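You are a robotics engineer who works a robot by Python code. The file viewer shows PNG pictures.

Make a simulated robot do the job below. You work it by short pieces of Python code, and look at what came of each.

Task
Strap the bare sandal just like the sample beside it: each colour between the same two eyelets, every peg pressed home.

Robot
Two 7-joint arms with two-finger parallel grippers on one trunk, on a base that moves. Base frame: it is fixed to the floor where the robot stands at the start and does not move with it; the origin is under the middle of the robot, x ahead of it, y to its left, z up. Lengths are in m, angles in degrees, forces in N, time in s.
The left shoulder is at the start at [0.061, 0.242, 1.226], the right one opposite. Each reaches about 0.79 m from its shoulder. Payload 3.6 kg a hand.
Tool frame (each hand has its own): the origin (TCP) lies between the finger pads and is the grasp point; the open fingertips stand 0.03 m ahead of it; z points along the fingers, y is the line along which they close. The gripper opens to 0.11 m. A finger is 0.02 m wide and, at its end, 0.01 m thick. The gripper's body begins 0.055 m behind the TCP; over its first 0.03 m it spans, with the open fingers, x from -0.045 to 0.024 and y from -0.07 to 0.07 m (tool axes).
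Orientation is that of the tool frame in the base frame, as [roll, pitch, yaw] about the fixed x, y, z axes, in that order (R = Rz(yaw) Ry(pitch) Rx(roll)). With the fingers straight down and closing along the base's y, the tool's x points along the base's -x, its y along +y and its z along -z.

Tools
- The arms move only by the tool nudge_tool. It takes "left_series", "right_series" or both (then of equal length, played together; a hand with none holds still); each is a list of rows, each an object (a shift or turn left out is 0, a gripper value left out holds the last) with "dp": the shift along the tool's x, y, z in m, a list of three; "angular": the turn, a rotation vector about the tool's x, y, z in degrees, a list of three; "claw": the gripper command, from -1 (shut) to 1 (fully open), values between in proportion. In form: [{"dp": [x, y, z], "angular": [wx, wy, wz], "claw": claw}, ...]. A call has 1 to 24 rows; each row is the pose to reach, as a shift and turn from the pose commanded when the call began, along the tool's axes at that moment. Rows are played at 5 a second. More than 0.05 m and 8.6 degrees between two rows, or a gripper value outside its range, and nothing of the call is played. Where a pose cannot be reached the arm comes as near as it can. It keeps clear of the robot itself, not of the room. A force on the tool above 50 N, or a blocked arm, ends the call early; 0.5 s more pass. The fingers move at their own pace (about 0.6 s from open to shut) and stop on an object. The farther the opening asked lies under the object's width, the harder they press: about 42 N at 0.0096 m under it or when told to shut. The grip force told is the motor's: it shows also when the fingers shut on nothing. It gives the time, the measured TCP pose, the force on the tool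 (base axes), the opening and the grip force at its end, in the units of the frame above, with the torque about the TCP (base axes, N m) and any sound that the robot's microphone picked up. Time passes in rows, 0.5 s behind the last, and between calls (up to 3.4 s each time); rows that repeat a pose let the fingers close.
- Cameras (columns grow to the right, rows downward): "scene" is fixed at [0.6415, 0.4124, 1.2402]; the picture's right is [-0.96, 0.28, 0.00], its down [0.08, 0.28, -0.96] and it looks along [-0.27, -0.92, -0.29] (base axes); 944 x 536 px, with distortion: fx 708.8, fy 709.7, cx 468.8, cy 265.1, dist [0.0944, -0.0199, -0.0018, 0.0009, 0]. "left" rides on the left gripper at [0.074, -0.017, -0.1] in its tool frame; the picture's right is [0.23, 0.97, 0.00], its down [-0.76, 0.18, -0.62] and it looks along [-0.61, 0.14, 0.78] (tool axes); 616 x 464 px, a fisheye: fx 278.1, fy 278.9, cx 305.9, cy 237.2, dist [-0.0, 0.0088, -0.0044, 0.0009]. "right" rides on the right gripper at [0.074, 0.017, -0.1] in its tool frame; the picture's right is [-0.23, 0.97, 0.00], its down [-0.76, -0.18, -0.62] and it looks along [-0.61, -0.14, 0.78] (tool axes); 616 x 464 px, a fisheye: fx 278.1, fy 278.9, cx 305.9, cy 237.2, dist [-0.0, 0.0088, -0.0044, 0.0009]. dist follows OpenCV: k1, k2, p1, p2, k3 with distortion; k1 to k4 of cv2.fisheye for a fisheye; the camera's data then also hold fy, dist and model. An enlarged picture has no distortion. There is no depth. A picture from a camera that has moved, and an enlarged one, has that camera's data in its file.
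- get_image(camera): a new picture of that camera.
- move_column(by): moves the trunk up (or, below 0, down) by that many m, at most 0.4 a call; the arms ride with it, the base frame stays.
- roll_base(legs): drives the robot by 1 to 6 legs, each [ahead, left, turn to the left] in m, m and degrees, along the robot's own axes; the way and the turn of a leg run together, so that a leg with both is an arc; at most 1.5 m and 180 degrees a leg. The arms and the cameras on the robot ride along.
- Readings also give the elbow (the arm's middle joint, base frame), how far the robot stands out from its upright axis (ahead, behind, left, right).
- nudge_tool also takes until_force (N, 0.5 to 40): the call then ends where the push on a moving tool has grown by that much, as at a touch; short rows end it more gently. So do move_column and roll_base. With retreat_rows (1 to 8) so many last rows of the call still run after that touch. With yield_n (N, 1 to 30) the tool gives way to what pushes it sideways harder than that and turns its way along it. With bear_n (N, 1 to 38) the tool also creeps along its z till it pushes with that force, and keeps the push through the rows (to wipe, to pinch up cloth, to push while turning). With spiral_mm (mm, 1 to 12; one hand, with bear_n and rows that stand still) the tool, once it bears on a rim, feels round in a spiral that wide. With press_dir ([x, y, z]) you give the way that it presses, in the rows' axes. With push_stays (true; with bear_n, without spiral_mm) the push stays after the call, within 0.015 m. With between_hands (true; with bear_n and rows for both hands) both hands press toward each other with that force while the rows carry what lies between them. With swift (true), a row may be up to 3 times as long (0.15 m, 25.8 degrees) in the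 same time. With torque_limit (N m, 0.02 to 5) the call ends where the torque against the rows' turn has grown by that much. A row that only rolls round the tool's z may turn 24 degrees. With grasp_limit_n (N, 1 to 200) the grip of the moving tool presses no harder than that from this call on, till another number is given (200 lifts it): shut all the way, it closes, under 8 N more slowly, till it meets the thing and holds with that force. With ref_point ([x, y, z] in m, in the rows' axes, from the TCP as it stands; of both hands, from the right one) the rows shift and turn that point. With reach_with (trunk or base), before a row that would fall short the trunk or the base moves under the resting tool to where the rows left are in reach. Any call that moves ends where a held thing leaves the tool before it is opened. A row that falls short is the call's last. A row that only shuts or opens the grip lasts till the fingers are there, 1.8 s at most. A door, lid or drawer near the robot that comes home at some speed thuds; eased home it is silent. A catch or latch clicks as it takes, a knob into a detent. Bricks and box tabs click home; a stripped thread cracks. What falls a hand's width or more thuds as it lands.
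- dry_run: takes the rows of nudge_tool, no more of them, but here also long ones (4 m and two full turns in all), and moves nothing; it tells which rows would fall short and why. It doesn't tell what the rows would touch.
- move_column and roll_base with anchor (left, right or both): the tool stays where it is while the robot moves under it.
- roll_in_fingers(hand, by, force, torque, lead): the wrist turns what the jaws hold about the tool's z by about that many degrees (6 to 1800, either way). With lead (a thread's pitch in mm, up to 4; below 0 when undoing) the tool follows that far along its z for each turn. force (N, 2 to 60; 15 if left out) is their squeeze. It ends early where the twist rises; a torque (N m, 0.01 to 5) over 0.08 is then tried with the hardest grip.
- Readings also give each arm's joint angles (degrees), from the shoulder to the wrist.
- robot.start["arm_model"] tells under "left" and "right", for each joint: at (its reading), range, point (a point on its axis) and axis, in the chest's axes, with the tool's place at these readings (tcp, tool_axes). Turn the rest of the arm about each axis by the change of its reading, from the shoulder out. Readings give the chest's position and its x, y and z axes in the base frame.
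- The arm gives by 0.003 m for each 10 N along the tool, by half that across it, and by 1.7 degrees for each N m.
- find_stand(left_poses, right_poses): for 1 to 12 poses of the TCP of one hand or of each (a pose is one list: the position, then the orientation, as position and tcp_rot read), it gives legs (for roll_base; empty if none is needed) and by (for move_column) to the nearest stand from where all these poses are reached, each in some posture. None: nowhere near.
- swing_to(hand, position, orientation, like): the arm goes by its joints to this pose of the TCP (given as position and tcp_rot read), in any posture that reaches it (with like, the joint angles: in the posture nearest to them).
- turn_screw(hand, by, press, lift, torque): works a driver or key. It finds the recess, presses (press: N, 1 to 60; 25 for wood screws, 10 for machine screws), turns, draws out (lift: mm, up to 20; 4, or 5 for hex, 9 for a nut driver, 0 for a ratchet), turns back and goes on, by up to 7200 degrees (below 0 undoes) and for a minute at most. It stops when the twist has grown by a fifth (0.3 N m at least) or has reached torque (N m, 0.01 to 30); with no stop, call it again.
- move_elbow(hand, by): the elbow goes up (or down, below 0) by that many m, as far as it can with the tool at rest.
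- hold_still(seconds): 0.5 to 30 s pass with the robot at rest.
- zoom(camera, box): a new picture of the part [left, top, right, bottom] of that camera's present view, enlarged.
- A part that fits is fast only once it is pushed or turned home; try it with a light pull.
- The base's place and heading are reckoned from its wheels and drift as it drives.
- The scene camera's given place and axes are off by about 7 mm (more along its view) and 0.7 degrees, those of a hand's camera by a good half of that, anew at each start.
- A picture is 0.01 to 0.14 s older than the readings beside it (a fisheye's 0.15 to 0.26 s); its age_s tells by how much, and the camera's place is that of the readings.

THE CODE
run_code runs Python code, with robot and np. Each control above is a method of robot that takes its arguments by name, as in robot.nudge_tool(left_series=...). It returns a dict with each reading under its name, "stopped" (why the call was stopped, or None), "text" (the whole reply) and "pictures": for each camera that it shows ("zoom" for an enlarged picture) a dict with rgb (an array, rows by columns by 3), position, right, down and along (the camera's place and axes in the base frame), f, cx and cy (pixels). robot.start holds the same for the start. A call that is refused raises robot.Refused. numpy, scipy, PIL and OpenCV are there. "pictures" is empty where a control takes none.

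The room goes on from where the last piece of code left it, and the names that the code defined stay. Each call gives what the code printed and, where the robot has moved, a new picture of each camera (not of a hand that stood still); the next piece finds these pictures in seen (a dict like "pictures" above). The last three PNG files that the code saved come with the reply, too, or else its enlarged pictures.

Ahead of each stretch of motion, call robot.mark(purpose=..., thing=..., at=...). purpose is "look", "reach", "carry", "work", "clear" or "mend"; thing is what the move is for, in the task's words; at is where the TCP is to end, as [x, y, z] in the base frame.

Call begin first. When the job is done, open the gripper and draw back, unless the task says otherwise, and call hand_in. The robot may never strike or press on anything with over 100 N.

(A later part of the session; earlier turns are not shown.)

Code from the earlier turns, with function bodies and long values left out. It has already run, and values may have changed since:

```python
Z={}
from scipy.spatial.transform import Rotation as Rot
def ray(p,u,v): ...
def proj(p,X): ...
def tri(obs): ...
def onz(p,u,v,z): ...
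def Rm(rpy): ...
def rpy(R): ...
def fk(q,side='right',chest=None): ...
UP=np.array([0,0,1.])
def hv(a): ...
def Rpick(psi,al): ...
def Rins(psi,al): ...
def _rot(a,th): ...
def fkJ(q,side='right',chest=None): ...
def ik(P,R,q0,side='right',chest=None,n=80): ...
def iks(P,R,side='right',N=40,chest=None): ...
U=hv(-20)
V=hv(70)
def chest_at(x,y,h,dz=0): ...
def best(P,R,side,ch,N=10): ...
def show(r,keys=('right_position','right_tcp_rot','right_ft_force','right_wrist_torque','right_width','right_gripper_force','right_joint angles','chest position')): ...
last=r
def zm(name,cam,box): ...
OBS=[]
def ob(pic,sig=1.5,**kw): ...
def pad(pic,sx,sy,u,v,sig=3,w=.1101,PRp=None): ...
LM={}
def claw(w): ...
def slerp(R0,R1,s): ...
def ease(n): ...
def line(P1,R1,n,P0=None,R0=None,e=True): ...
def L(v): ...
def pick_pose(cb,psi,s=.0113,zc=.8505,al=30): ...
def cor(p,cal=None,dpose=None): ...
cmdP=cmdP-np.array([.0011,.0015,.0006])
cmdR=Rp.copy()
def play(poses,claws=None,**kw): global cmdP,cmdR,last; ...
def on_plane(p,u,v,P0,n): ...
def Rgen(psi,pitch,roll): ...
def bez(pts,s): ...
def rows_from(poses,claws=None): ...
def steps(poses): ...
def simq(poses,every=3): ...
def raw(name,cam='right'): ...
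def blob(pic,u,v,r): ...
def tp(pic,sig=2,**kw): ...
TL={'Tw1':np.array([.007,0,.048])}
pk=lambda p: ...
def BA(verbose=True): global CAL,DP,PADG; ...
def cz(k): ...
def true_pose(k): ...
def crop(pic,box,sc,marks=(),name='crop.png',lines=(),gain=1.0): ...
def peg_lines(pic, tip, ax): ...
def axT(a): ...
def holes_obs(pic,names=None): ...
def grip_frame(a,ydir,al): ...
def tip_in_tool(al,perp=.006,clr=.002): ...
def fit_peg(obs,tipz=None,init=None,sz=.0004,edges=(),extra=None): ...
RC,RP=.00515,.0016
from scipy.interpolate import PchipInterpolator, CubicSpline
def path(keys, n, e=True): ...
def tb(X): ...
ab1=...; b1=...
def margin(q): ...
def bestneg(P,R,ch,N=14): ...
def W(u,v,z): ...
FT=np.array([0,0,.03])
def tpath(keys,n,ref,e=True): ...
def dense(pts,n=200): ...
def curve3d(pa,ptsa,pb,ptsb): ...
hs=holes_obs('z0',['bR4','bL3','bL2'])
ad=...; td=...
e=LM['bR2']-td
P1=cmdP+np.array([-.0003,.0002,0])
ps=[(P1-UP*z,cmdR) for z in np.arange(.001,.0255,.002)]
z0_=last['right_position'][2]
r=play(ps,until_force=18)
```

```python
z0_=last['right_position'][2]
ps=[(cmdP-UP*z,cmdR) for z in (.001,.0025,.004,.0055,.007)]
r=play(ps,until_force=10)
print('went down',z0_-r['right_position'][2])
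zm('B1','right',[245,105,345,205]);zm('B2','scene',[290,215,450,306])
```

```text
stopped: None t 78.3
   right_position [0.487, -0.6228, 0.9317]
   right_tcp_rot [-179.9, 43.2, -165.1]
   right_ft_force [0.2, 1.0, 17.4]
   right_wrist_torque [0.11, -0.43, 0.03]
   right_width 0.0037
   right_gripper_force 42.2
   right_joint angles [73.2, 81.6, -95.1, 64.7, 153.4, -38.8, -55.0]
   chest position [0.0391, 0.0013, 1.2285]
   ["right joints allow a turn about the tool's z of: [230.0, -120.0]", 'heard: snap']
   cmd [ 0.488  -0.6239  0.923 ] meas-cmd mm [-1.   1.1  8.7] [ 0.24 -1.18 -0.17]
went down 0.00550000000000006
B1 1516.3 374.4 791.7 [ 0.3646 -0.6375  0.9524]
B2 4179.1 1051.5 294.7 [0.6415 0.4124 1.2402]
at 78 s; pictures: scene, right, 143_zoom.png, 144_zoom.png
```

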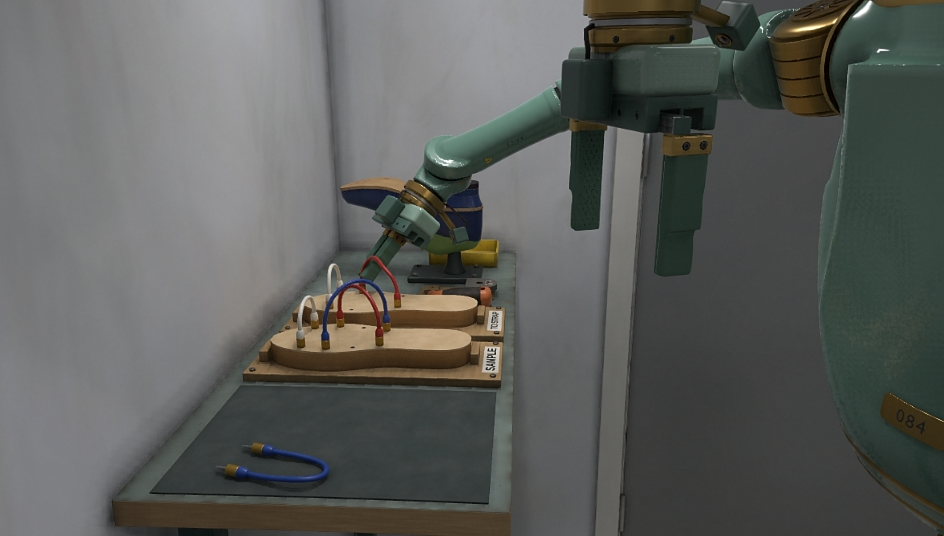

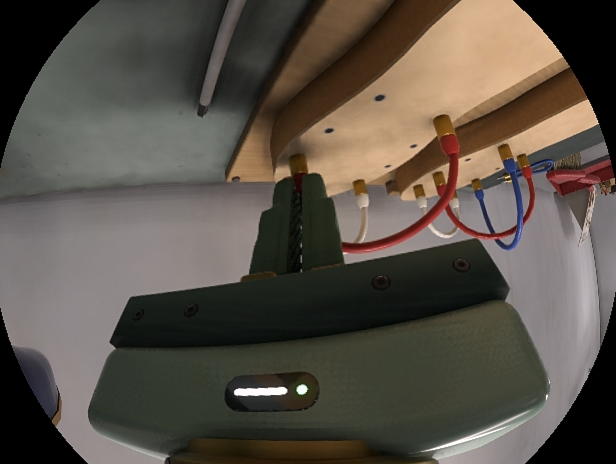

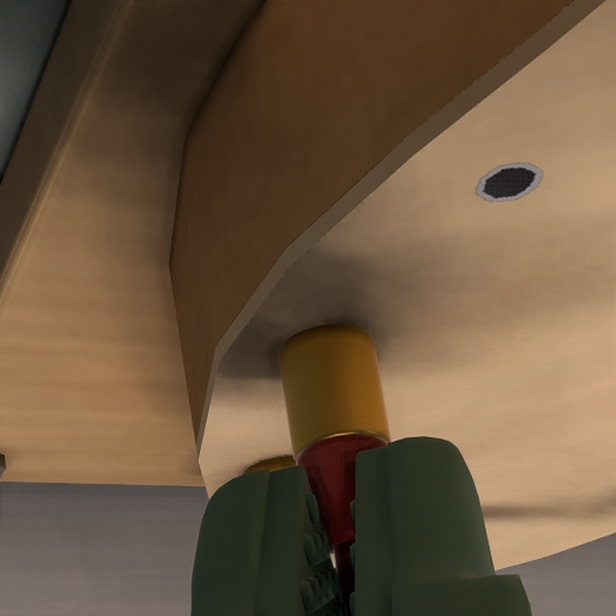

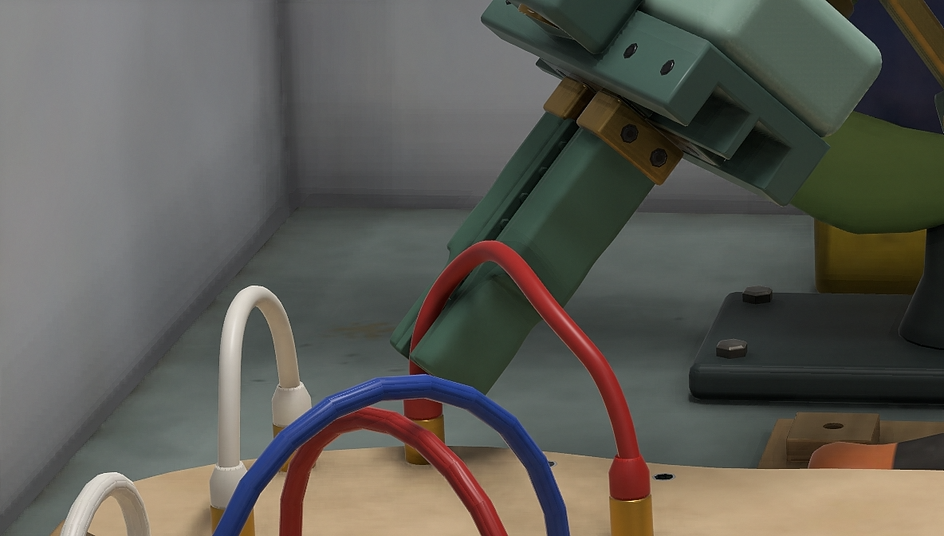

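```python
alb=31
Pb,Rb=pick_pose(b1-ab1*.0135,-36.4,s=.02*np.sin(np.radians(alb))+.002,zc=.8522,al=alb)
H4=hv(15)
Pw=cmdP+UP*.010
print(np.degrees(Rot.from_matrix(cmdR.T@Rb).magnitude()))
t0_=Pw+cmdR@FT;t1_=Pb+UP*.024+Rb@FT
keys=[(0,t0_,cmdR),(.14,t0_-H4*.032+UP*.02,slerp(cmdR,Rb,.01)),(.34,W(.625,-.405,.995),slerp(cmdR,Rb,.2)),(.58,W(.625,-.24,1.012),slerp(cmdR,Rb,.62)),(.8,W(.68,-.075,.965),slerp(cmdR,Rb,.93)),(1,t1_,Rb)]
ps=tpath(keys,24,FT)
simq(ps+[(Pb,Rb)],3);print(steps([(Pw,cmdR)]+ps))
for P,R in ps[::2]: print('tip',tb(P+R[:,2]*.03),'cam',tb(P+R@[.095,.017,-.1]),'b',tb(P+R@[0,.06,-.055]),tb(P+R@[0,-.06,-.055]),tb(P+R@[-.045,0,-.055]))
print(robot.dry_run(right_series=rows_from(ps[1:]+[(Pb-UP*.002,Rb)]))['text'])
```

```text
147.97571116373425
0 [ 74.  81. -96.  64. 151. -40. -53.] 0.0 el [ 0.13 -0.54  1.2 ] wr [ 0.36 -0.66  1.07]
3 [ 75.  84. -95.  67. 151. -41. -53.] 0.0001 el [ 0.11 -0.55  1.2 ] wr [ 0.35 -0.66  1.08]
6 [ 79.  91. -94.  77. 136. -43. -46.] 0.0 el [ 0.08 -0.55  1.22] wr [ 0.33 -0.65  1.12]
9 [ 82.  97. -85.  98. 104. -56. -31.] 0.0001 el [ 0.05 -0.55  1.23] wr [ 0.33 -0.58  1.18]
12 [ 82.  78. -82. 118.  75. -91. -16.] 0.0 el [ 0.15 -0.54  1.21] wr [ 0.39 -0.38  1.19]
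15 [  81.   47.  -90.  104.   62. -110.  -25.] 0.0001 el [ 0.29 -0.45  1.17] wr [ 0.46 -0.22  1.12]
18 [  79.   32.  -97.   86.   51. -102.  -37.] 0.0 el [ 0.33 -0.38  1.14] wr [ 0.5  -0.16  1.05]
21 [  77.   25. -100.   74.   45.  -94.  -41.] 0.0 el [ 0.34 -0.34  1.12] wr [ 0.51 -0.15  1.01]
24 [  74.   22. -103.   68.   41.  -89.  -42.] 0.0 el [ 0.33 -0.33  1.11] wr [ 0.52 -0.15  0.97]
(np.float64(0.05787662253053891), np.float64(16.90036785434936))
tip [ 0.6876 -0.4088  0.911 ] cam [ 0.5488 -0.4853  0.9441] b [ 0.6065 -0.3923  0.9742] [ 0.6754 -0.4906  0.9742] [ 0.6684 -0.4222  1.0043]
tip [ 0.681  -0.4154  0.9143] cam [ 0.5425 -0.4922  0.9476] b [ 0.5999 -0.3988  0.9773] [ 0.6691 -0.4969  0.9779] [ 0.6618 -0.4284  1.0076]
tip [ 0.6685 -0.4236  0.9239] cam [ 0.5305 -0.5011  0.9578] b [ 0.5872 -0.407   0.9867] [ 0.6571 -0.5045  0.9883] [ 0.6492 -0.4358  1.0174]
tip [ 0.6514 -0.4266  0.9471] cam [ 0.5196 -0.5115  0.9877] b [ 0.5675 -0.4102  1.0065] [ 0.6453 -0.5005  1.0201] [ 0.6311 -0.4299  1.0411]
tip [ 0.6287 -0.412   0.9889] cam [ 0.5102 -0.507   1.0449] b [ 0.5402 -0.3975  1.0417] [ 0.6306 -0.4685  1.0763] [ 0.6042 -0.3985  1.0809]
tip [ 0.6201 -0.3557  1.005 ] cam [ 0.5264 -0.4539  1.0933] b [ 0.5253 -0.35    1.0475] [ 0.6268 -0.3721  1.1075] [ 0.5817 -0.3169  1.0842]
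tip [ 0.6238 -0.2507  1.0119] cam [ 0.5535 -0.3275  1.1359] b [ 0.5267 -0.2608  1.0479] [ 0.6197 -0.2182  1.1106] [ 0.5636 -0.1979  1.0652]
tip [ 0.6492 -0.1486  0.9959] cam [ 0.588  -0.1934  1.1389] b [ 0.5547 -0.1723  1.0323] [ 0.6259 -0.0859  1.0756] [ 0.5719 -0.0997  1.0254]
tip [ 0.681  -0.0732  0.9638] cam [ 0.619  -0.086   1.1128] b [ 0.5914 -0.1068  1.0046] [0.6373 0.0031 1.0195] [ 0.5923 -0.0377  0.9754]
tip [ 0.6993 -0.0379  0.9315] cam [ 0.6362 -0.044   1.0805] b [ 0.6109 -0.0732  0.9737] [0.6512 0.0396 0.9816] [ 0.6089 -0.0062  0.94  ]
tip [ 0.7104 -0.0208  0.903 ] cam [ 0.6463 -0.0222  1.0516] b [ 0.623  -0.0572  0.9461] [0.6592 0.0572 0.9491] [0.6189 0.0081 0.9094]
tip [ 0.7156 -0.0159  0.8869] cam [ 0.6509 -0.0149  1.0353] b [ 0.6287 -0.0528  0.9306] [0.6629 0.0622 0.9309] [0.6236 0.0114 0.8922]
every row is in reach
at 78 s; pictures: scene
```

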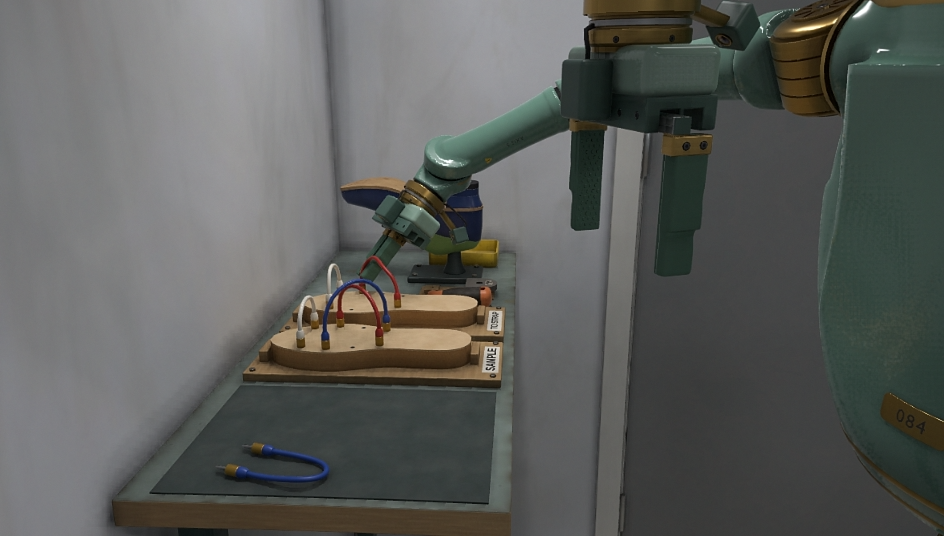

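```python
P0=cmdP.copy();P2=Pw-H4*.03+UP*.018
robot.mark(purpose='clear',thing='red strap',at=L(P2))
ps=[(P0+UP*.004,cmdR),(P0+UP*.0085,cmdR),(P0+UP*.009,cmdR),(Pw,cmdR)]+line(P2,cmdR,5,P0=Pw,R0=cmdR)
r=play(ps,[-1.,-1.]+[claw(.016)]*7)
zm('C1','right',[250,80,490,320]);zm('C2','scene',[290,225,450,316])
t0_=cmdP+cmdR@FT
keys=[(0,t0_,cmdR),(.26,W(.625,-.405,.995),slerp(cmdR,Rb,.2)),(.54,W(.625,-.24,1.012),slerp(cmdR,Rb,.62)),(.79,W(.68,-.075,.965),slerp(cmdR,Rb,.93)),(1,t1_,Rb)]
ps=tpath(keys,24,FT);print(steps(ps))
```

```text
stopped: None t 80.5
   right_position [0.4612, -0.632, 0.9512]
   right_tcp_rot [-179.6, 42.1, -165.0]
   right_ft_force [-0.1, 0.3, 0.1]
   right_wrist_torque [0.01, 0.0, 0.02]
   right_width 0.0157
   right_gripper_force 0.1
   right_joint angles [74.9, 88.2, -94.3, 71.4, 148.2, -40.6, -50.0]
   chest position [0.0404, 0.0, 1.227]
   ["right joints allow a turn about the tool's z of: [220.0, -120.0]"]
   cmd [ 0.459  -0.6317  0.951 ] meas-cmd mm [ 2.2 -0.3  0.2] [-0.26 -0.17 -0.27]
C1 547.6 125.1 417.7 [ 0.3374 -0.6446  0.9755]
C2 4179.1 1051.7 235.7 [0.6415 0.4124 1.2402]
(np.float64(0.05096552082615546), np.float64(14.486029589442294))
at 81 s; pictures: scene, right, 149_zoom.png, 150_zoom.png
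```

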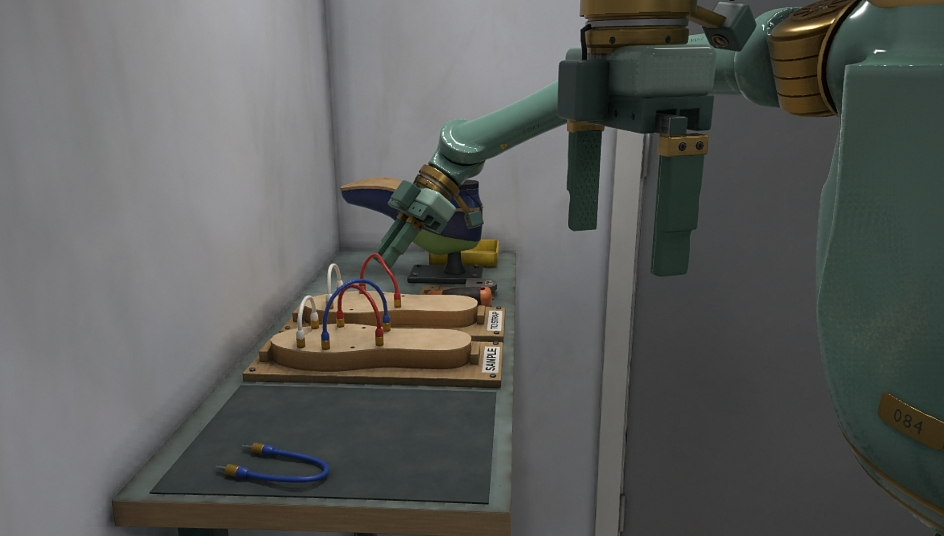

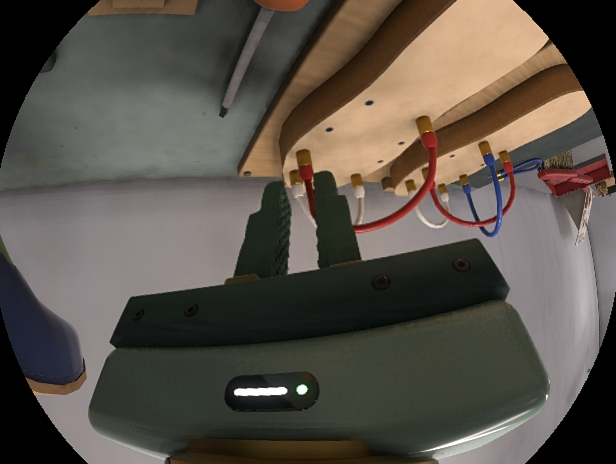

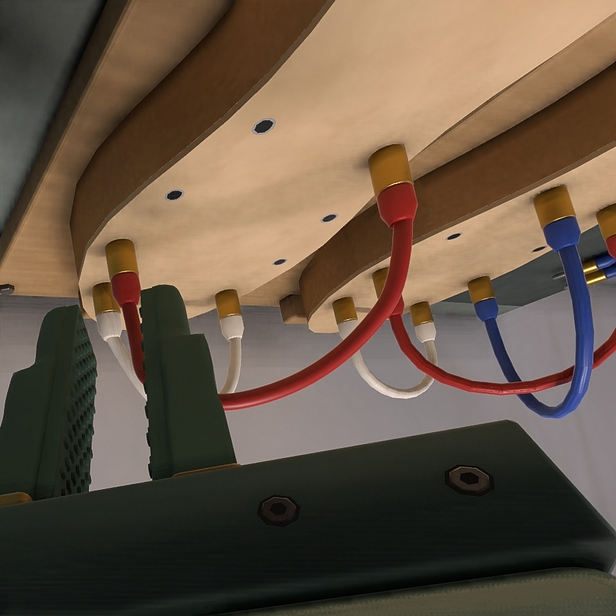

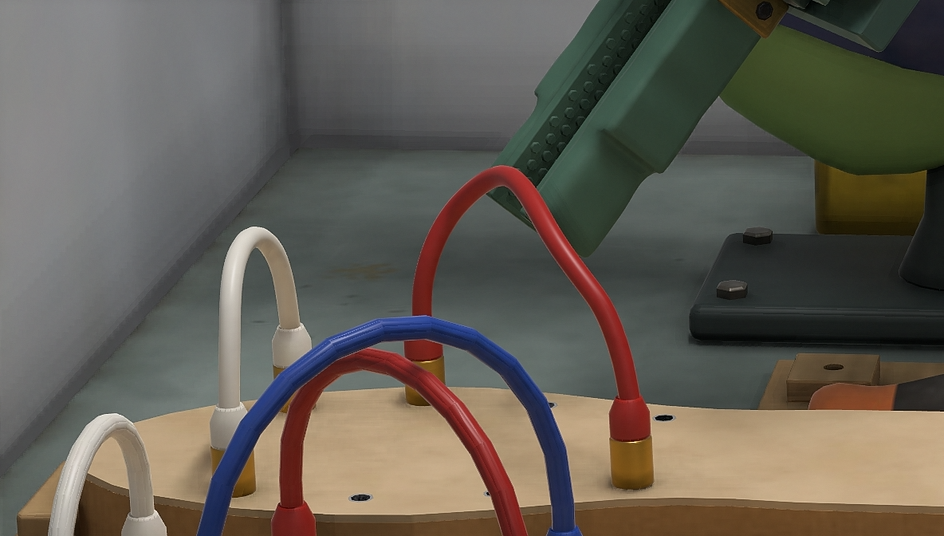

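```python
raw('C0');hs=holes_obs('C1',['bR4','bR3','bL3','bL2']);ob('C1',.8,**hs);BA(False)
REDC=curve3d('C1',[(402,230),(399,270),(385,305),(355,343),(315,375),(270,395),(230,402)],'C2',[(627,398),(621,355),(605,310),(575,268),(545,222),(522,186),(500,176),(470,192),(443,225),(426,270),(422,320)])
print(np.array([tb(p) for p in REDC]))
robot.mark(purpose='reach',thing='blue strap, first peg',at=L(Pb))
r=play(ps,[claw(.025)]*24,swift=True)
zm('D1','right',[225,130,375,280]);zm('D2','scene',[200,400,360,491])
```

```text
scene [-7.8 -1.2  0.7] [0.18 0.29 0.23]
right [ 2.1  4.3 -5.9] [0.09 0.03 0.39]
left [-4.  -0.4 -6.4] [ 0.15 -0.09  0.18]
pad [0.0099 0.0008 0.0294] cost 87.21450470778473 510
  big ('l3', 'bL2', 150, 504, 1) [-2.2044 -0.0756]
  big ('c2', 'pad', -1, 1, 3) [10.2051  1.8251]
  big ('t2', 'Tr1', 453.5, 360, 1.2) [-0.9936 -2.7738]
[[ 0.6283 -0.3468  0.9121]
 [ 0.6306 -0.3495  0.9238]
 [ 0.6351 -0.3527  0.9325]
 [ 0.6435 -0.3586  0.9412]
 [ 0.6512 -0.3691  0.9483]
 [ 0.6746 -0.3668  0.9484]
 [ 0.6645 -0.3916  0.9522]]
stopped: None t 85.7
   right_position [0.6482, -0.2441, 0.901]
   right_tcp_rot [-180.0, -59.1, -36.5]
   right_ft_force [0.2, 0.6, -0.6]
   right_wrist_torque [-0.02, -0.03, 0.0]
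   right_width 0.0249
   right_gripper_force 0.2
   right_joint angles [75.4, 23.7, -99.8, 72.3, 42.8, -93.5, -42.3]
   chest position [0.0412, -0.0001, 1.2297]
   ["right joints allow a turn about the tool's z of: [280.0, -140.0]"]
   cmd [ 0.647  -0.2443  0.9002] meas-cmd mm [1.2 0.2 0.8] [-0.06 -0.08 -0.1 ]
D1 1057.0 333.5 443.9 [ 0.5982 -0.2282  1.013 ]
D2 4193.9 1574.9 -787.3 [0.6415 0.4124 1.2402]
at 86 s; pictures: scene, right, 153_zoom.png, 154_zoom.png
```

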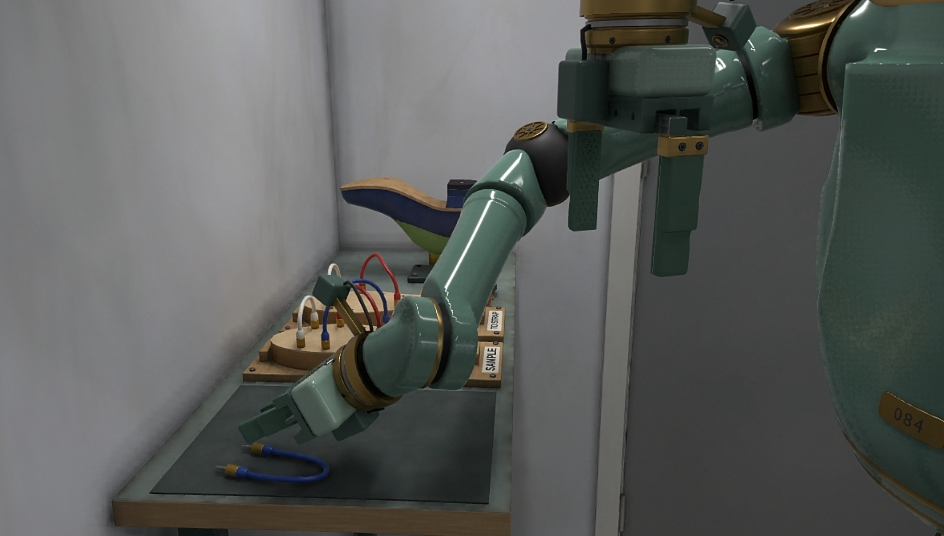

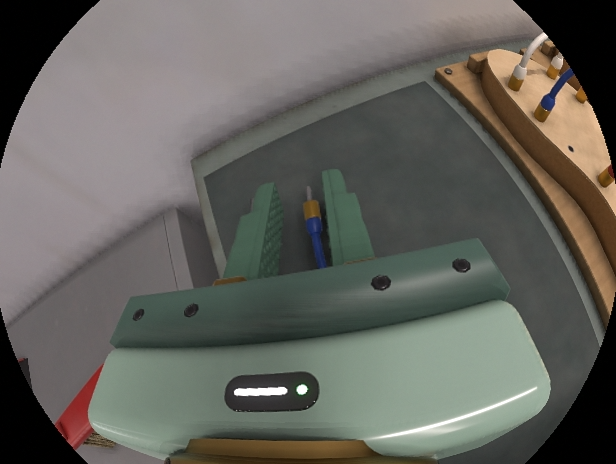

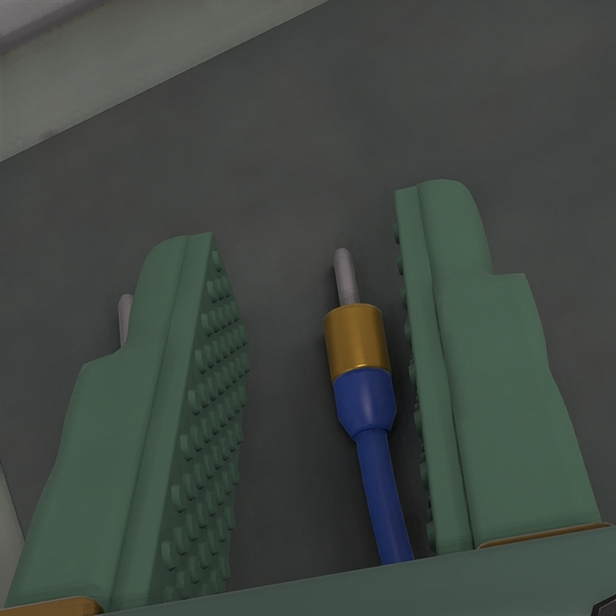

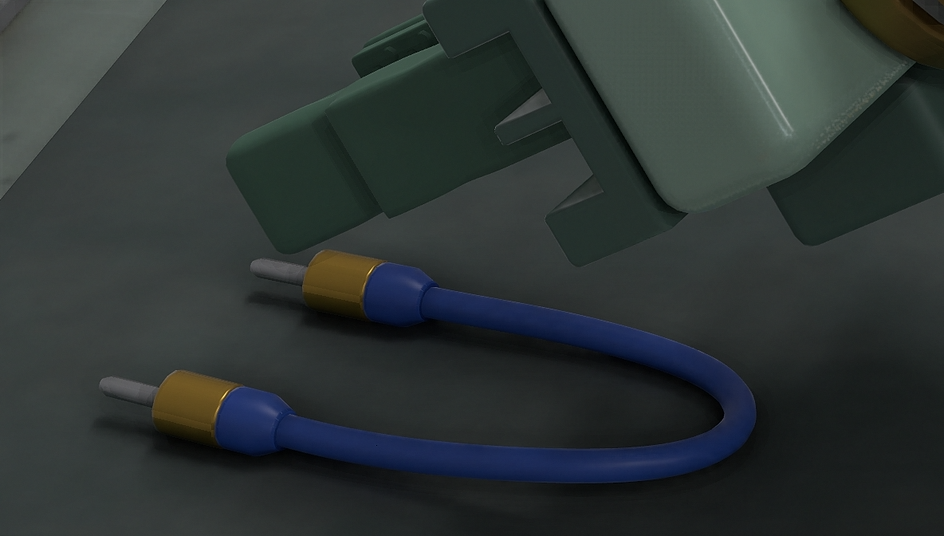

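```python
raw('D0')
ob('D1',1.5,bt1=(342,249));ob('D0',.8,matFL=(204.5,176.5),matFR=(424.5,82),boltStoeL=(448,71),sL3=(571,148))
BA(False)
Pt,Rt=true_pose('D1');print('true-cmd',Pt-cmdP)
Q=cz('D1');X=np.array([onz(Q,u,v,.8572) for u,v in [(342,248),(352,317),(362,379),(372,432)]])
A=Pt+Rt@[-.01,0,.03];d=hv(-36.4);l=hv(53.6)
rel=np.stack([(X-A)@d,(X-A)@l,(X-A)[:,2]],1);want=.02*np.sin(np.radians(alb))+.0018;print(rel,want)
cbm=np.mean([rel[0,0]-.0137,rel[1,0],rel[2,0]+.012])
P1=cmdP+d*float(np.clip(cbm-want+.0005,-.003,.003))+l*float(np.clip(rel[1:3,1].mean(),-.003,.003))
ps=[(P1-UP*z,cmdR) for z in (.004,.009,.014,.018,.0205,.022,.0235,.025,.0265,.028)]
r=play(ps,until_force=3)
print('corner A',np.array(r['right_position'])+Rm(r['right_tcp_rot'])@[-.01,0,.03])
zm('E1','right',[255,130,355,230]);zm('E2','scene',[200,400,360,491])
```

```text
scene [-8.  -1.3 -0. ] [0.18 0.3  0.23]
right [ 2.1  4.4 -5.9] [0.1  0.04 0.41]
left [-3.9 -0.3 -6.6] [ 0.15 -0.09  0.18]
pad [0.0099 0.0008 0.0293] cost 90.26409967399901 526
  big ('a4', 'pad', 1, 1, 3) [6.6522 4.1231]
  big ('c2', 'pad', -1, 1, 3) [10.435  1.415]
  big ('t2', 'Tr1', 453.5, 360, 1.2) [-0.9883 -2.7557]
true-cmd [0.0006 0.0003 0.0008]
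[[ 0.0256 -0.0007 -0.0198]
 [ 0.0116 -0.0006 -0.0198]
 [-0.0004 -0.0007 -0.0198]
 [-0.0102 -0.001  -0.0198]] 0.012100761498201083
stopped: stopped in row 10 (right hand): the force on the tool changed by as much as was asked; the commanded pose now lies on the row's line, as far along as the tool got t 88.2
   right_position [0.6476, -0.2435, 0.8756]
   right_tcp_rot [179.9, -59.1, -36.4]
   right_ft_force [-0.8, -0.8, 2.4]
   right_wrist_torque [-0.06, -0.02, 0.01]
   right_width 0.0249
   right_gripper_force 0.3
   right_joint angles [73.2, 21.7, -100.7, 67.9, 40.1, -90.2, -42.0]
   chest position [0.0409, 0.0001, 1.2297]
   ["right joints allow a turn about the tool's z of: [280.0, -140.0]", "stopped in row 10 (right hand): the force on the tool changed by as much as was asked; the commanded pose now lies on the row's line, as far along as the tool got"]
   cmd [ 0.6467 -0.2449  0.8756] meas-cmd mm [0.9 1.4 0. ] [-0.1  -0.05 -0.09]
corner A [ 0.6642 -0.2558  0.8516]
E1 1605.8 313.7 657.4 [ 0.5977 -0.2277  0.9891]
E2 4193.9 1574.9 -787.3 [0.6415 0.4124 1.2402]
at 88 s; pictures: scene, right, 157_zoom.png, 158_zoom.png
```

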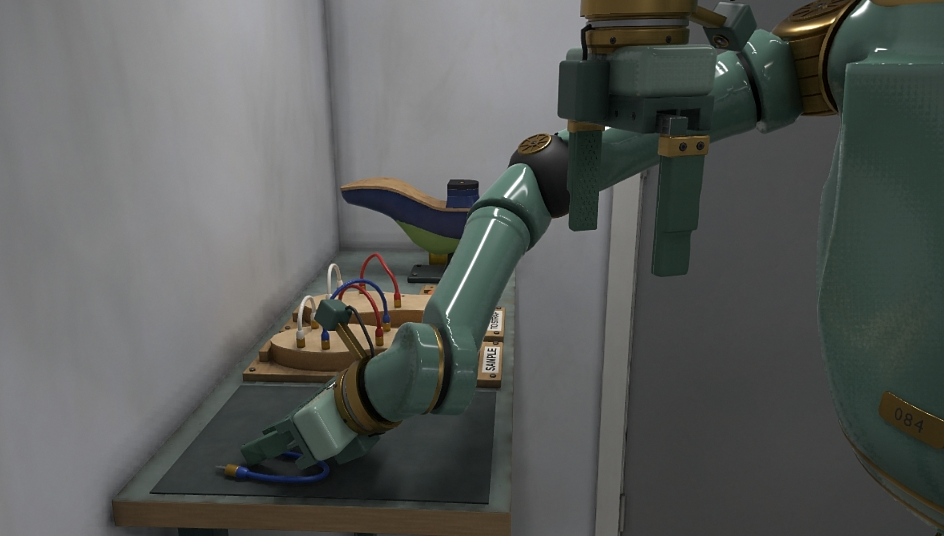

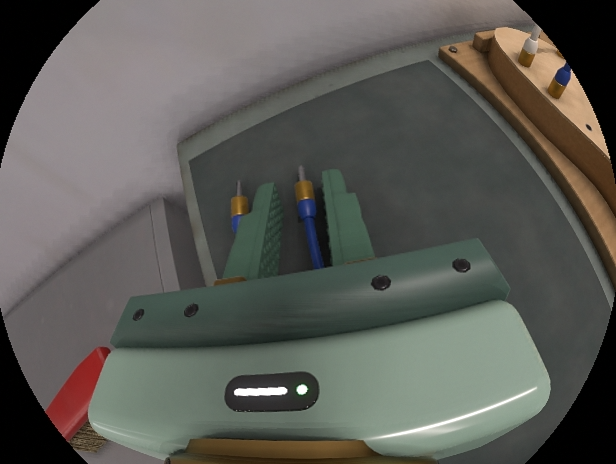

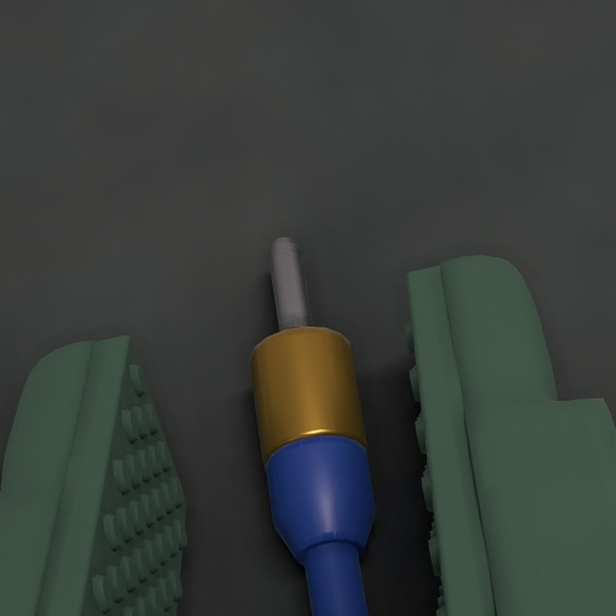

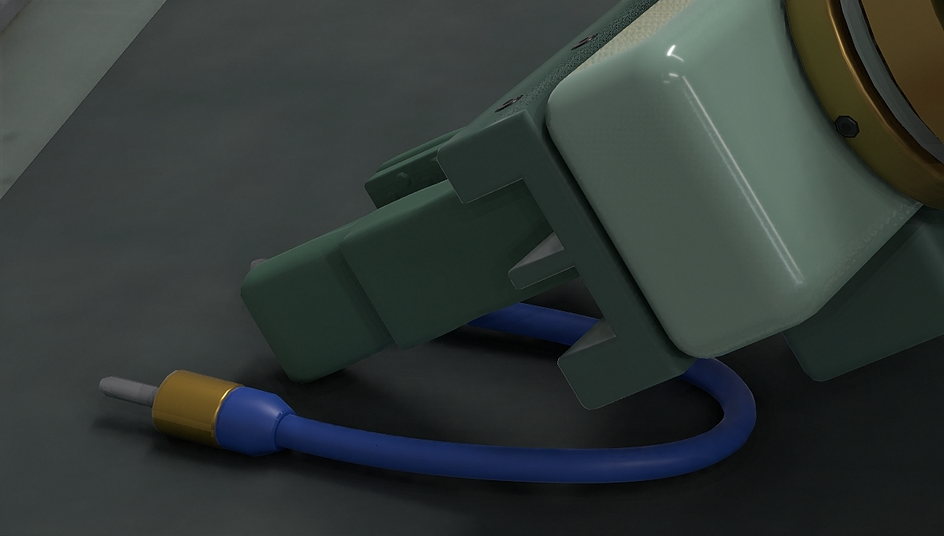

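```python
Q=cor(Z['E1']);Pm,Rm_=Z['E1']['P'],Z['E1']['R'];A=Pm+Rm_@[-.01,0,.03]
X=np.array([onz(Q,u,v,A[2]+.005) for u,v in [(284,237),(301,349),(317,455),(333,553)]])
print(np.stack([(X-A)@d,(X-A)@l],1),(X-Pm)@Rm_)
tTb=((X-Pm)@Rm_)[0];tTb[1]=0
def blue_carry():
    t0_=cmdP+cmdR@tTb;t1_=LM['bL2']+UP*.04
    f=PchipInterpolator([0,.2,.45,.7,.86,1],np.array([t0_,t0_+UP*.07-U*.015-V*.008,W(.68,-.13,1.025),W(.68,-.30,1.02),t1_+UP*.04,t1_]))
    g=PchipInterpolator([0,.16,.45,.8,1],[0,.015,.45,.985,1])
    out=[]
    for s in ease(24):
        k=float(g(s));R=Rgen(-36.4+1.4*k,alb+(90-2*alb)*k,180*k);out.append((f(s)-R@tTb,R))
    return out
ps=blue_carry();print(steps(ps));simq(ps,4)
for P,R in ps[::2]: print('tip',tb(P+R@tTb),'2nd',tb(P+R@(tTb+[0,-.03,0])),'cam',tb(P+R@[.095,.017,-.1]),'b',tb(P+R@[.02,.06,-.055]),tb(P+R@[.02,-.06,-.055]))
print(robot.dry_run(right_series=rows_from(ps))['text'])
```

```text
[[ 0.0256 -0.0009]
 [ 0.0121 -0.001 ]
 [-0.     -0.0011]
 [-0.0107 -0.0013]] [[ 0.0074  0.0009  0.0494]
 [ 0.0005  0.001   0.0378]
 [-0.0057  0.0011  0.0274]
 [-0.0112  0.0013  0.0183]]
(np.float64(0.05439533080205785), np.float64(22.91759753044555))
0 [  73.   22. -101.   68.   40.  -90.  -42.] 0.0 el [ 0.33 -0.33  1.1 ] wr [ 0.52 -0.15  0.97]
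4 [ 76.  26. -98.  76.  44. -96. -41.] 0.0 el [ 0.33 -0.35  1.12] wr [ 0.51 -0.15  1.01]
8 [  76.   37.  -83.   97.   57. -112.  -14.] 0.0 el [ 0.31 -0.41  1.14] wr [ 0.48 -0.18  1.12]
12 [  68.   63.  -58.  110.   76. -110.   49.] 0.0001 el [ 0.21 -0.51  1.16] wr [ 0.44 -0.34  1.21]
16 [ 60.  74. -51.  96.  82. -90.  79.] 0.0 el [ 0.16 -0.54  1.18] wr [ 0.44 -0.47  1.2 ]
20 [ 55.  73. -53.  93.  77. -81.  80.] 0.0001 el [ 0.16 -0.53  1.17] wr [ 0.44 -0.48  1.15]
23 [ 54.  73. -54.  92.  75. -80.  80.] 0.0 el [ 0.16 -0.53  1.16] wr [ 0.44 -0.48  1.14]
tip [ 0.7358 -0.022   0.8579] 2nd [0.7443 0.0068 0.8579] cam [ 0.6514 -0.0149  1.01  ] b [ 0.6392 -0.0561  0.9225] [0.6731 0.059  0.9225]
tip [ 0.7351 -0.0224  0.8692] 2nd [0.7436 0.0064 0.8693] cam [ 0.6506 -0.0155  1.0212] b [ 0.6384 -0.0565  0.9337] [0.6724 0.0586 0.934 ]
tip [ 0.7308 -0.0245  0.8917] 2nd [0.7396 0.0042 0.8923] cam [ 0.6462 -0.0193  1.0437] b [ 0.6337 -0.0588  0.9554] [0.6689 0.056  0.9576]
tip [ 0.7213 -0.0297  0.9249] 2nd [ 0.7312 -0.0015  0.9274] cam [ 0.6357 -0.0313  1.0764] b [ 0.6224 -0.0642  0.9856] [0.6621 0.0486 0.9957]
tip [ 0.7031 -0.0594  0.979 ] 2nd [ 0.7196 -0.0384  0.9926] cam [ 0.6056 -0.0971  1.1181] b [ 0.5932 -0.0866  1.022 ] [ 0.6592 -0.0025  1.0764]
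tip [ 0.6816 -0.1224  1.0243] 2nd [ 0.7027 -0.1212  1.0456] cam [ 0.5545 -0.179   1.1287] b [ 0.5646 -0.1164  1.0548] [ 0.6487 -0.1114  1.1403]
tip [ 0.6738 -0.2132  1.0239] 2nd [ 0.6891 -0.2325  1.041 ] cam [ 0.52   -0.2415  1.1004] b [ 0.5703 -0.1658  1.0653] [ 0.6318 -0.2431  1.1335]
tip [ 0.6791 -0.2972  1.0203] 2nd [ 0.6798 -0.3267  1.026 ] cam [ 0.5243 -0.2692  1.0948] b [ 0.6107 -0.2245  1.0889] [ 0.6135 -0.3423  1.1115]
tip [ 0.6896 -0.3267  0.9894] 2nd [ 0.683  -0.356   0.9901] cam [ 0.5451 -0.2745  1.0709] b [ 0.6399 -0.2519  1.0705] [ 0.6133 -0.3689  1.0734]
tip [ 0.6915 -0.332   0.9574] 2nd [ 0.6841 -0.3611  0.9576] cam [ 0.5484 -0.2773  1.0399] b [ 0.6438 -0.2573  1.0398] [ 0.6142 -0.3735  1.0407]
tip [ 0.6915 -0.332   0.9387] 2nd [ 0.6838 -0.361   0.9387] cam [ 0.549  -0.2764  1.0216] b [ 0.6446 -0.2573  1.0217] [ 0.6137 -0.3733  1.0218]
tip [ 0.6915 -0.332   0.9295] 2nd [ 0.6838 -0.361   0.9295] cam [ 0.5491 -0.2762  1.0124] b [ 0.6447 -0.2573  1.0125] [ 0.6137 -0.3732  1.0125]
every row is in reach
at 88 s; pictures: scene
```

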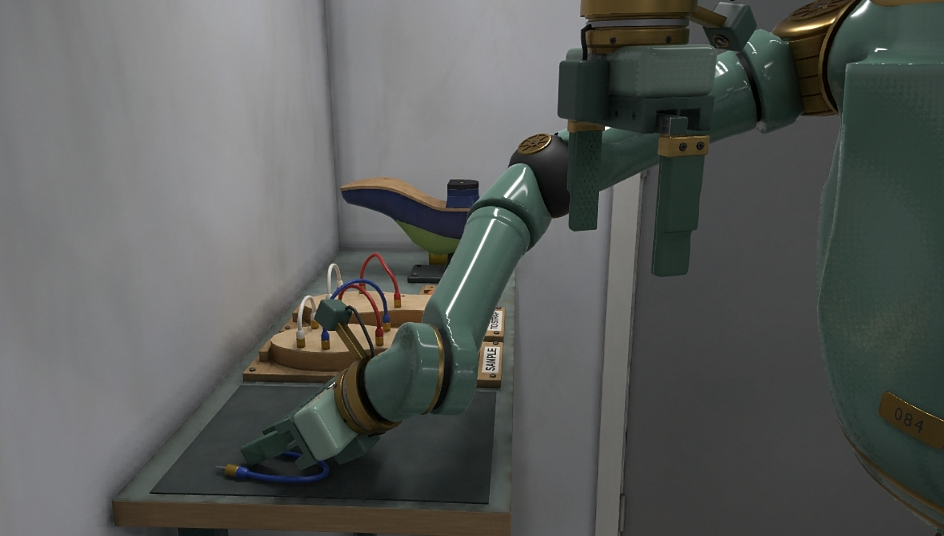

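```python
P1=cmdP-d*.0004-l*.0008+UP*.0004
r=play([(P1,cmdR)]*4,[claw(.016),-1.,-1.,-1.])
if 0.007<r['right_width']<0.011:
    tTb=tTb+cmdR.T@(d*.0004)
    robot.mark(purpose='carry',thing='blue strap, first peg to the left second eyelet',at=L(LM['bL2']-UP*.0135-Rins(-35,alb)@tTb))
    r=play(line(cmdP+UP*.075-U*.015-V*.008,cmdR,6))
    t0_=cmdP+cmdR@tTb;t1_=LM['bL2']+UP*.04
    f=PchipInterpolator([0,.3,.62,.83,1],np.array([t0_,W(.68,-.13,1.025),W(.68,-.30,1.02),t1_+UP*.04,t1_]))
    g=PchipInterpolator([0,.4,.85,1],[0,.47,.975,1])
    ps=[]
    for s in ease(24):
        k=float(g(s));R=Rgen(-36.4+1.4*k,alb+(90-2*alb)*k,180*k);ps.append((f(s)-R@tTb,R))
    print(steps(ps))
    r=play(ps,swift=True)
    zm('F1','right',[200,80,370,250]);zm('F2','scene',[280,215,440,306])
```

```text
stopped: None t 89.5
   right_position [0.6463, -0.2442, 0.8764]
   right_tcp_rot [-179.9, -59.2, -36.5]
   right_ft_force [0.5, -0.1, 0.5]
   right_wrist_torque [-0.01, 0.03, 0.0]
   right_width 0.0088
   right_gripper_force 42.1
   right_joint angles [73.1, 22.0, -100.7, 68.6, 40.2, -90.8, -41.7]
   chest position [0.0412, -0.0001, 1.2297]
   ["right joints allow a turn about the tool's z of: [280.0, -150.0]"]
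   cmd [ 0.6459 -0.2453  0.876 ] meas-cmd mm [0.4 1.1 0.4] [-0.08 -0.19 -0.01]
stopped: None t 90.9
   right_position [0.6292, -0.2484, 0.9531]
   right_tcp_rot [-179.9, -59.2, -36.4]
   right_ft_force [0.0, 0.2, 0.5]
   right_wrist_torque [0.0, 0.01, -0.01]
   right_width 0.0088
   right_gripper_force 41.8
   right_joint angles [77.6, 30.1, -94.9, 85.8, 48.2, -104.4, -41.7]
   chest position [0.0412, -0.0001, 1.2297]
   ["right joints allow a turn about the tool's z of: [290.0, -150.0]"]
   cmd [ 0.6291 -0.2477  0.951 ] meas-cmd mm [ 0.1 -0.7  2.1] [-0.08 -0.19  0.09]
(np.float64(0.04270599341439636), np.float64(16.595632607256995))
stopped: None t 96.2
   right_position [0.5209, -0.5386, 0.9765]
   right_tcp_rot [179.9, 31.0, 144.9]
   right_ft_force [-0.7, -0.2, -0.2]
   right_wrist_torque [-0.02, 0.02, -0.02]
   right_width 0.0088
   right_gripper_force 41.4
   right_joint angles [58.0, 73.6, -58.3, 92.2, 76.0, -78.5, 80.1]
   chest position [0.0409, -0.0004, 1.2301]
   ["right joints allow a turn about the tool's z of: [90.0, -250.0]"]
   cmd [ 0.5207 -0.5376  0.9749] meas-cmd mm [ 0.2 -1.   1.6] [ 0.07 -0.05 -0.05]
F1 858.7 388.8 574.5 [ 0.4368 -0.4573  1.023 ]
F2 4179.1 1110.1 294.7 [0.6415 0.4124 1.2402]
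at 96 s; pictures: scene, right, 165_zoom.png, 166_zoom.png
```

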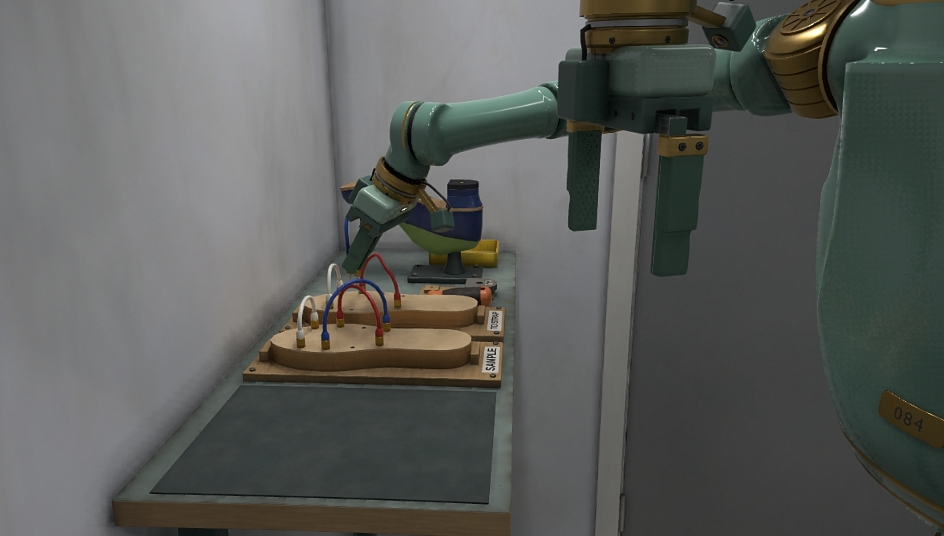

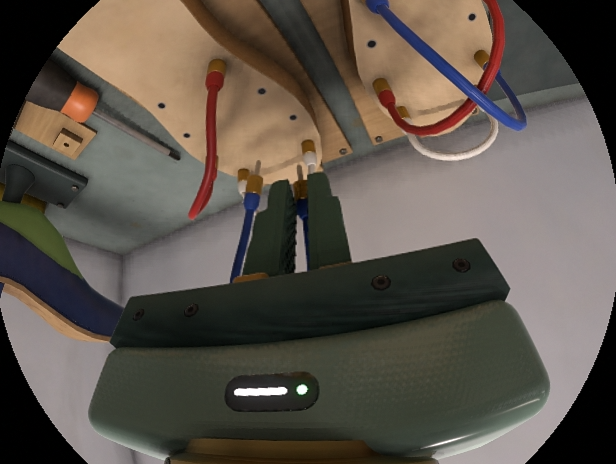

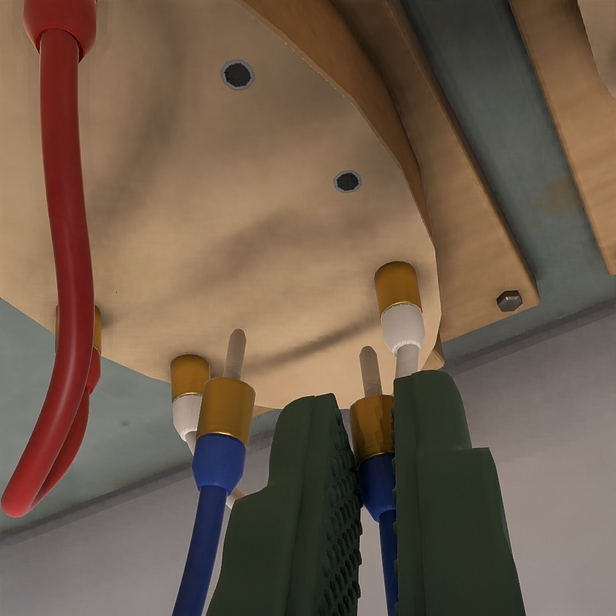

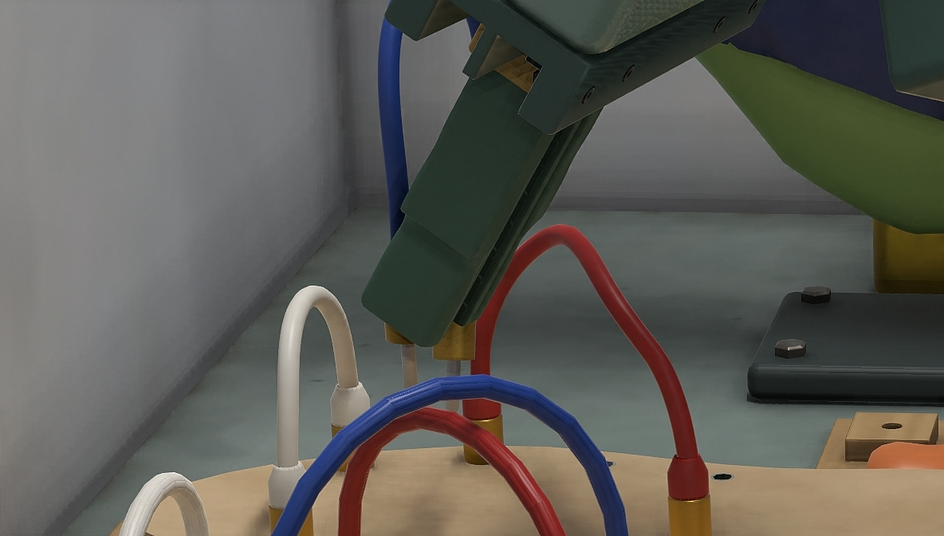

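```python
raw('F0')
ob('F1',1,bL3=(238,74.5),bL2=(347.5,181.5));ob('F1',1.5,boltBtoeL=(510,301))
hs=holes_obs('F0',['bR4','bR3','sR3','sL3']);print(hs);ob('F0',.5,**hs)
BA(False)
Pt,Rt=true_pose('F1');off=Pt-cmdP;print('true-cmd',off)
ta,aa=fit_peg([('F1','tip',367,347,1.5),('F1','cb',373,407,3),('F1','ct',379,463,3),('F2','cb',407.5,340,2)],init=np.r_[Pt+Rt@tTb,0,0,-1],
   edges=[('F2',-RP,401.5,352,.0002),('F2',RP,415.5,352,.0002),('F2',-RP,403.5,385,.0002),('F2',RP,416.5,380,.0002),('F2',-RC,385,330,.0002)])
print('tool',(ta-Pt)@Rt,tTb,'hole-tip',LM['bL2']-ta)
tb_,ab_=fit_peg([('F1','tip',239,330,1.5),('F1','cb',230,390,2),('F1','ct',222,442,2),('F1','bt',215,485,3),('F2','cb',454,356,2)],init=np.r_[ta+[-.015,-.02,-.01],0,0,-1],
   edges=[('F2',-RP,447,368,.0002),('F2',RP,460,368,.0002),('F2',-RP,446,405,.0002),('F2',RP,459,405,.0002)])
H5=hv(-35);Y5=hv(55)
print('held axis h,y',aa@H5,aa@Y5,'second rel',(tb_-ta)@H5,(tb_-ta)@Y5,(tb_-ta)[2],'axis',ab_@H5,ab_@Y5)
REDC=curve3d('F2',[(686,440),(676,400),(655,355),(625,310),(598,270),(578,243)],'F1',[(59,35),(59,100),(63,180),(73,260),(75,330),(62,400),(40,455),(15,505)])
print(np.array([tb(p) for p in REDC]));print('apex',tb(tri([(cz('F2'),560,235),(cz('F1'),17,503)])[0]),tb(tri([(cz('C2'),501,176),(cz('F1'),17,503)])[0]))
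```

```text
{'bR4': (161.1, 105.28), 'bR3': (186.35, 135.02), 'sR3': (371.09, 43.61), 'sL3': (471.55, 16.67)}
scene [-8.  -1.4  0. ] [0.17 0.3  0.23]
right [ 2.1  4.4 -6. ] [0.11 0.03 0.41]
left [-3.9 -0.4 -6.6] [ 0.14 -0.08  0.18]
pad [0.0099 0.0008 0.0293] cost 91.3990444132879 546
  big ('a4', 'pad', 1, 1, 3) [6.6139 4.0921]
  big ('c2', 'pad', -1, 1, 3) [10.4407  1.4165]
  big ('t2', 'Tr1', 453.5, 360, 1.2) [-0.9939 -2.7763]
true-cmd [ 0.0003 -0.001   0.0018]
tip [ 0.5361 -0.5493  0.9297] axis [ 0.0059  0.0279 -0.9996] res [-0.3 -0.6  0.1 -0.1  0.2  0.1 -0.  -0.9 -0.1  0.4  0.3 -0.1 -0.3  0. ]
tool [ 0.0083 -0.0002  0.0498] [ 0.0077 -0.      0.0498] hole-tip [ 0.0002  0.0008 -0.0414]
tip [ 0.5235 -0.5726  0.9166] axis [ 0.1114  0.1615 -0.9806] res [-0.3  0.2  0.1 -1.3  0.2 -0.6 -0.   2.3  0.  -0.  -0.2 -0.4  0.5  0.3  0. ]
held axis h,y -0.011136617818626515 0.02624712494897601 second rel 0.0029703851199528153 -0.026310971256348643 -0.013154043500600898 axis -0.001315956187614031 0.19617397089654934
[[ 0.6278 -0.3467  0.914 ]
 [ 0.6303 -0.3489  0.9235]
 [ 0.6356 -0.3525  0.9337]
 [ 0.6439 -0.3594  0.9429]
 [ 0.6524 -0.3718  0.9493]
 [ 0.6597 -0.3851  0.9522]]
apex [ 0.6667 -0.397   0.9513] [ 0.6669 -0.3972  0.9512]
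at 96 s; pictures: none, as the robot has not moved
```

```python
tT=(ta-Pt)@Rt;TL['Tb1']=tT.copy()
hole=LM['bL2']-off
t0_=cmdP+cmdR@tT;sp=H5*.007-Y5*.011
keys=[(0,t0_,cmdR),(.42,hole+sp+UP*.015,cmdR),(.62,hole+sp*.9+UP*.007,cmdR),(1,hole+UP*.0035,cmdR)]
ps=tpath(keys,13,tT)
r=play(ps)
zm('G1','right',[220,115,360,255]);zm('G2','scene',[280,235,440,326])
```

```text
stopped: None t 99.2
   right_position [0.5206, -0.5372, 0.9385]
   right_tcp_rot [179.9, 31.0, 144.9]
   right_ft_force [-0.1, 0.1, 0.3]
   right_wrist_torque [-0.02, -0.01, -0.02]
   right_width 0.0088
   right_gripper_force 42.3
   right_joint angles [56.9, 72.2, -63.0, 89.9, 71.5, -72.1, 80.5]
   chest position [0.0411, -0.0004, 1.2296]
   ["right joints allow a turn about the tool's z of: [90.0, -250.0]"]
   cmd [ 0.5209 -0.5367  0.937 ] meas-cmd mm [-0.3 -0.5  1.5] [ 0.07 -0.05 -0.05]
G1 1114.4 381.0 541.4 [ 0.4349 -0.4562  0.985 ]
G2 4182.8 1110.9 177.1 [0.6415 0.4124 1.2402]
at 99 s; pictures: scene, right, 169_zoom.png, 170_zoom.png
```

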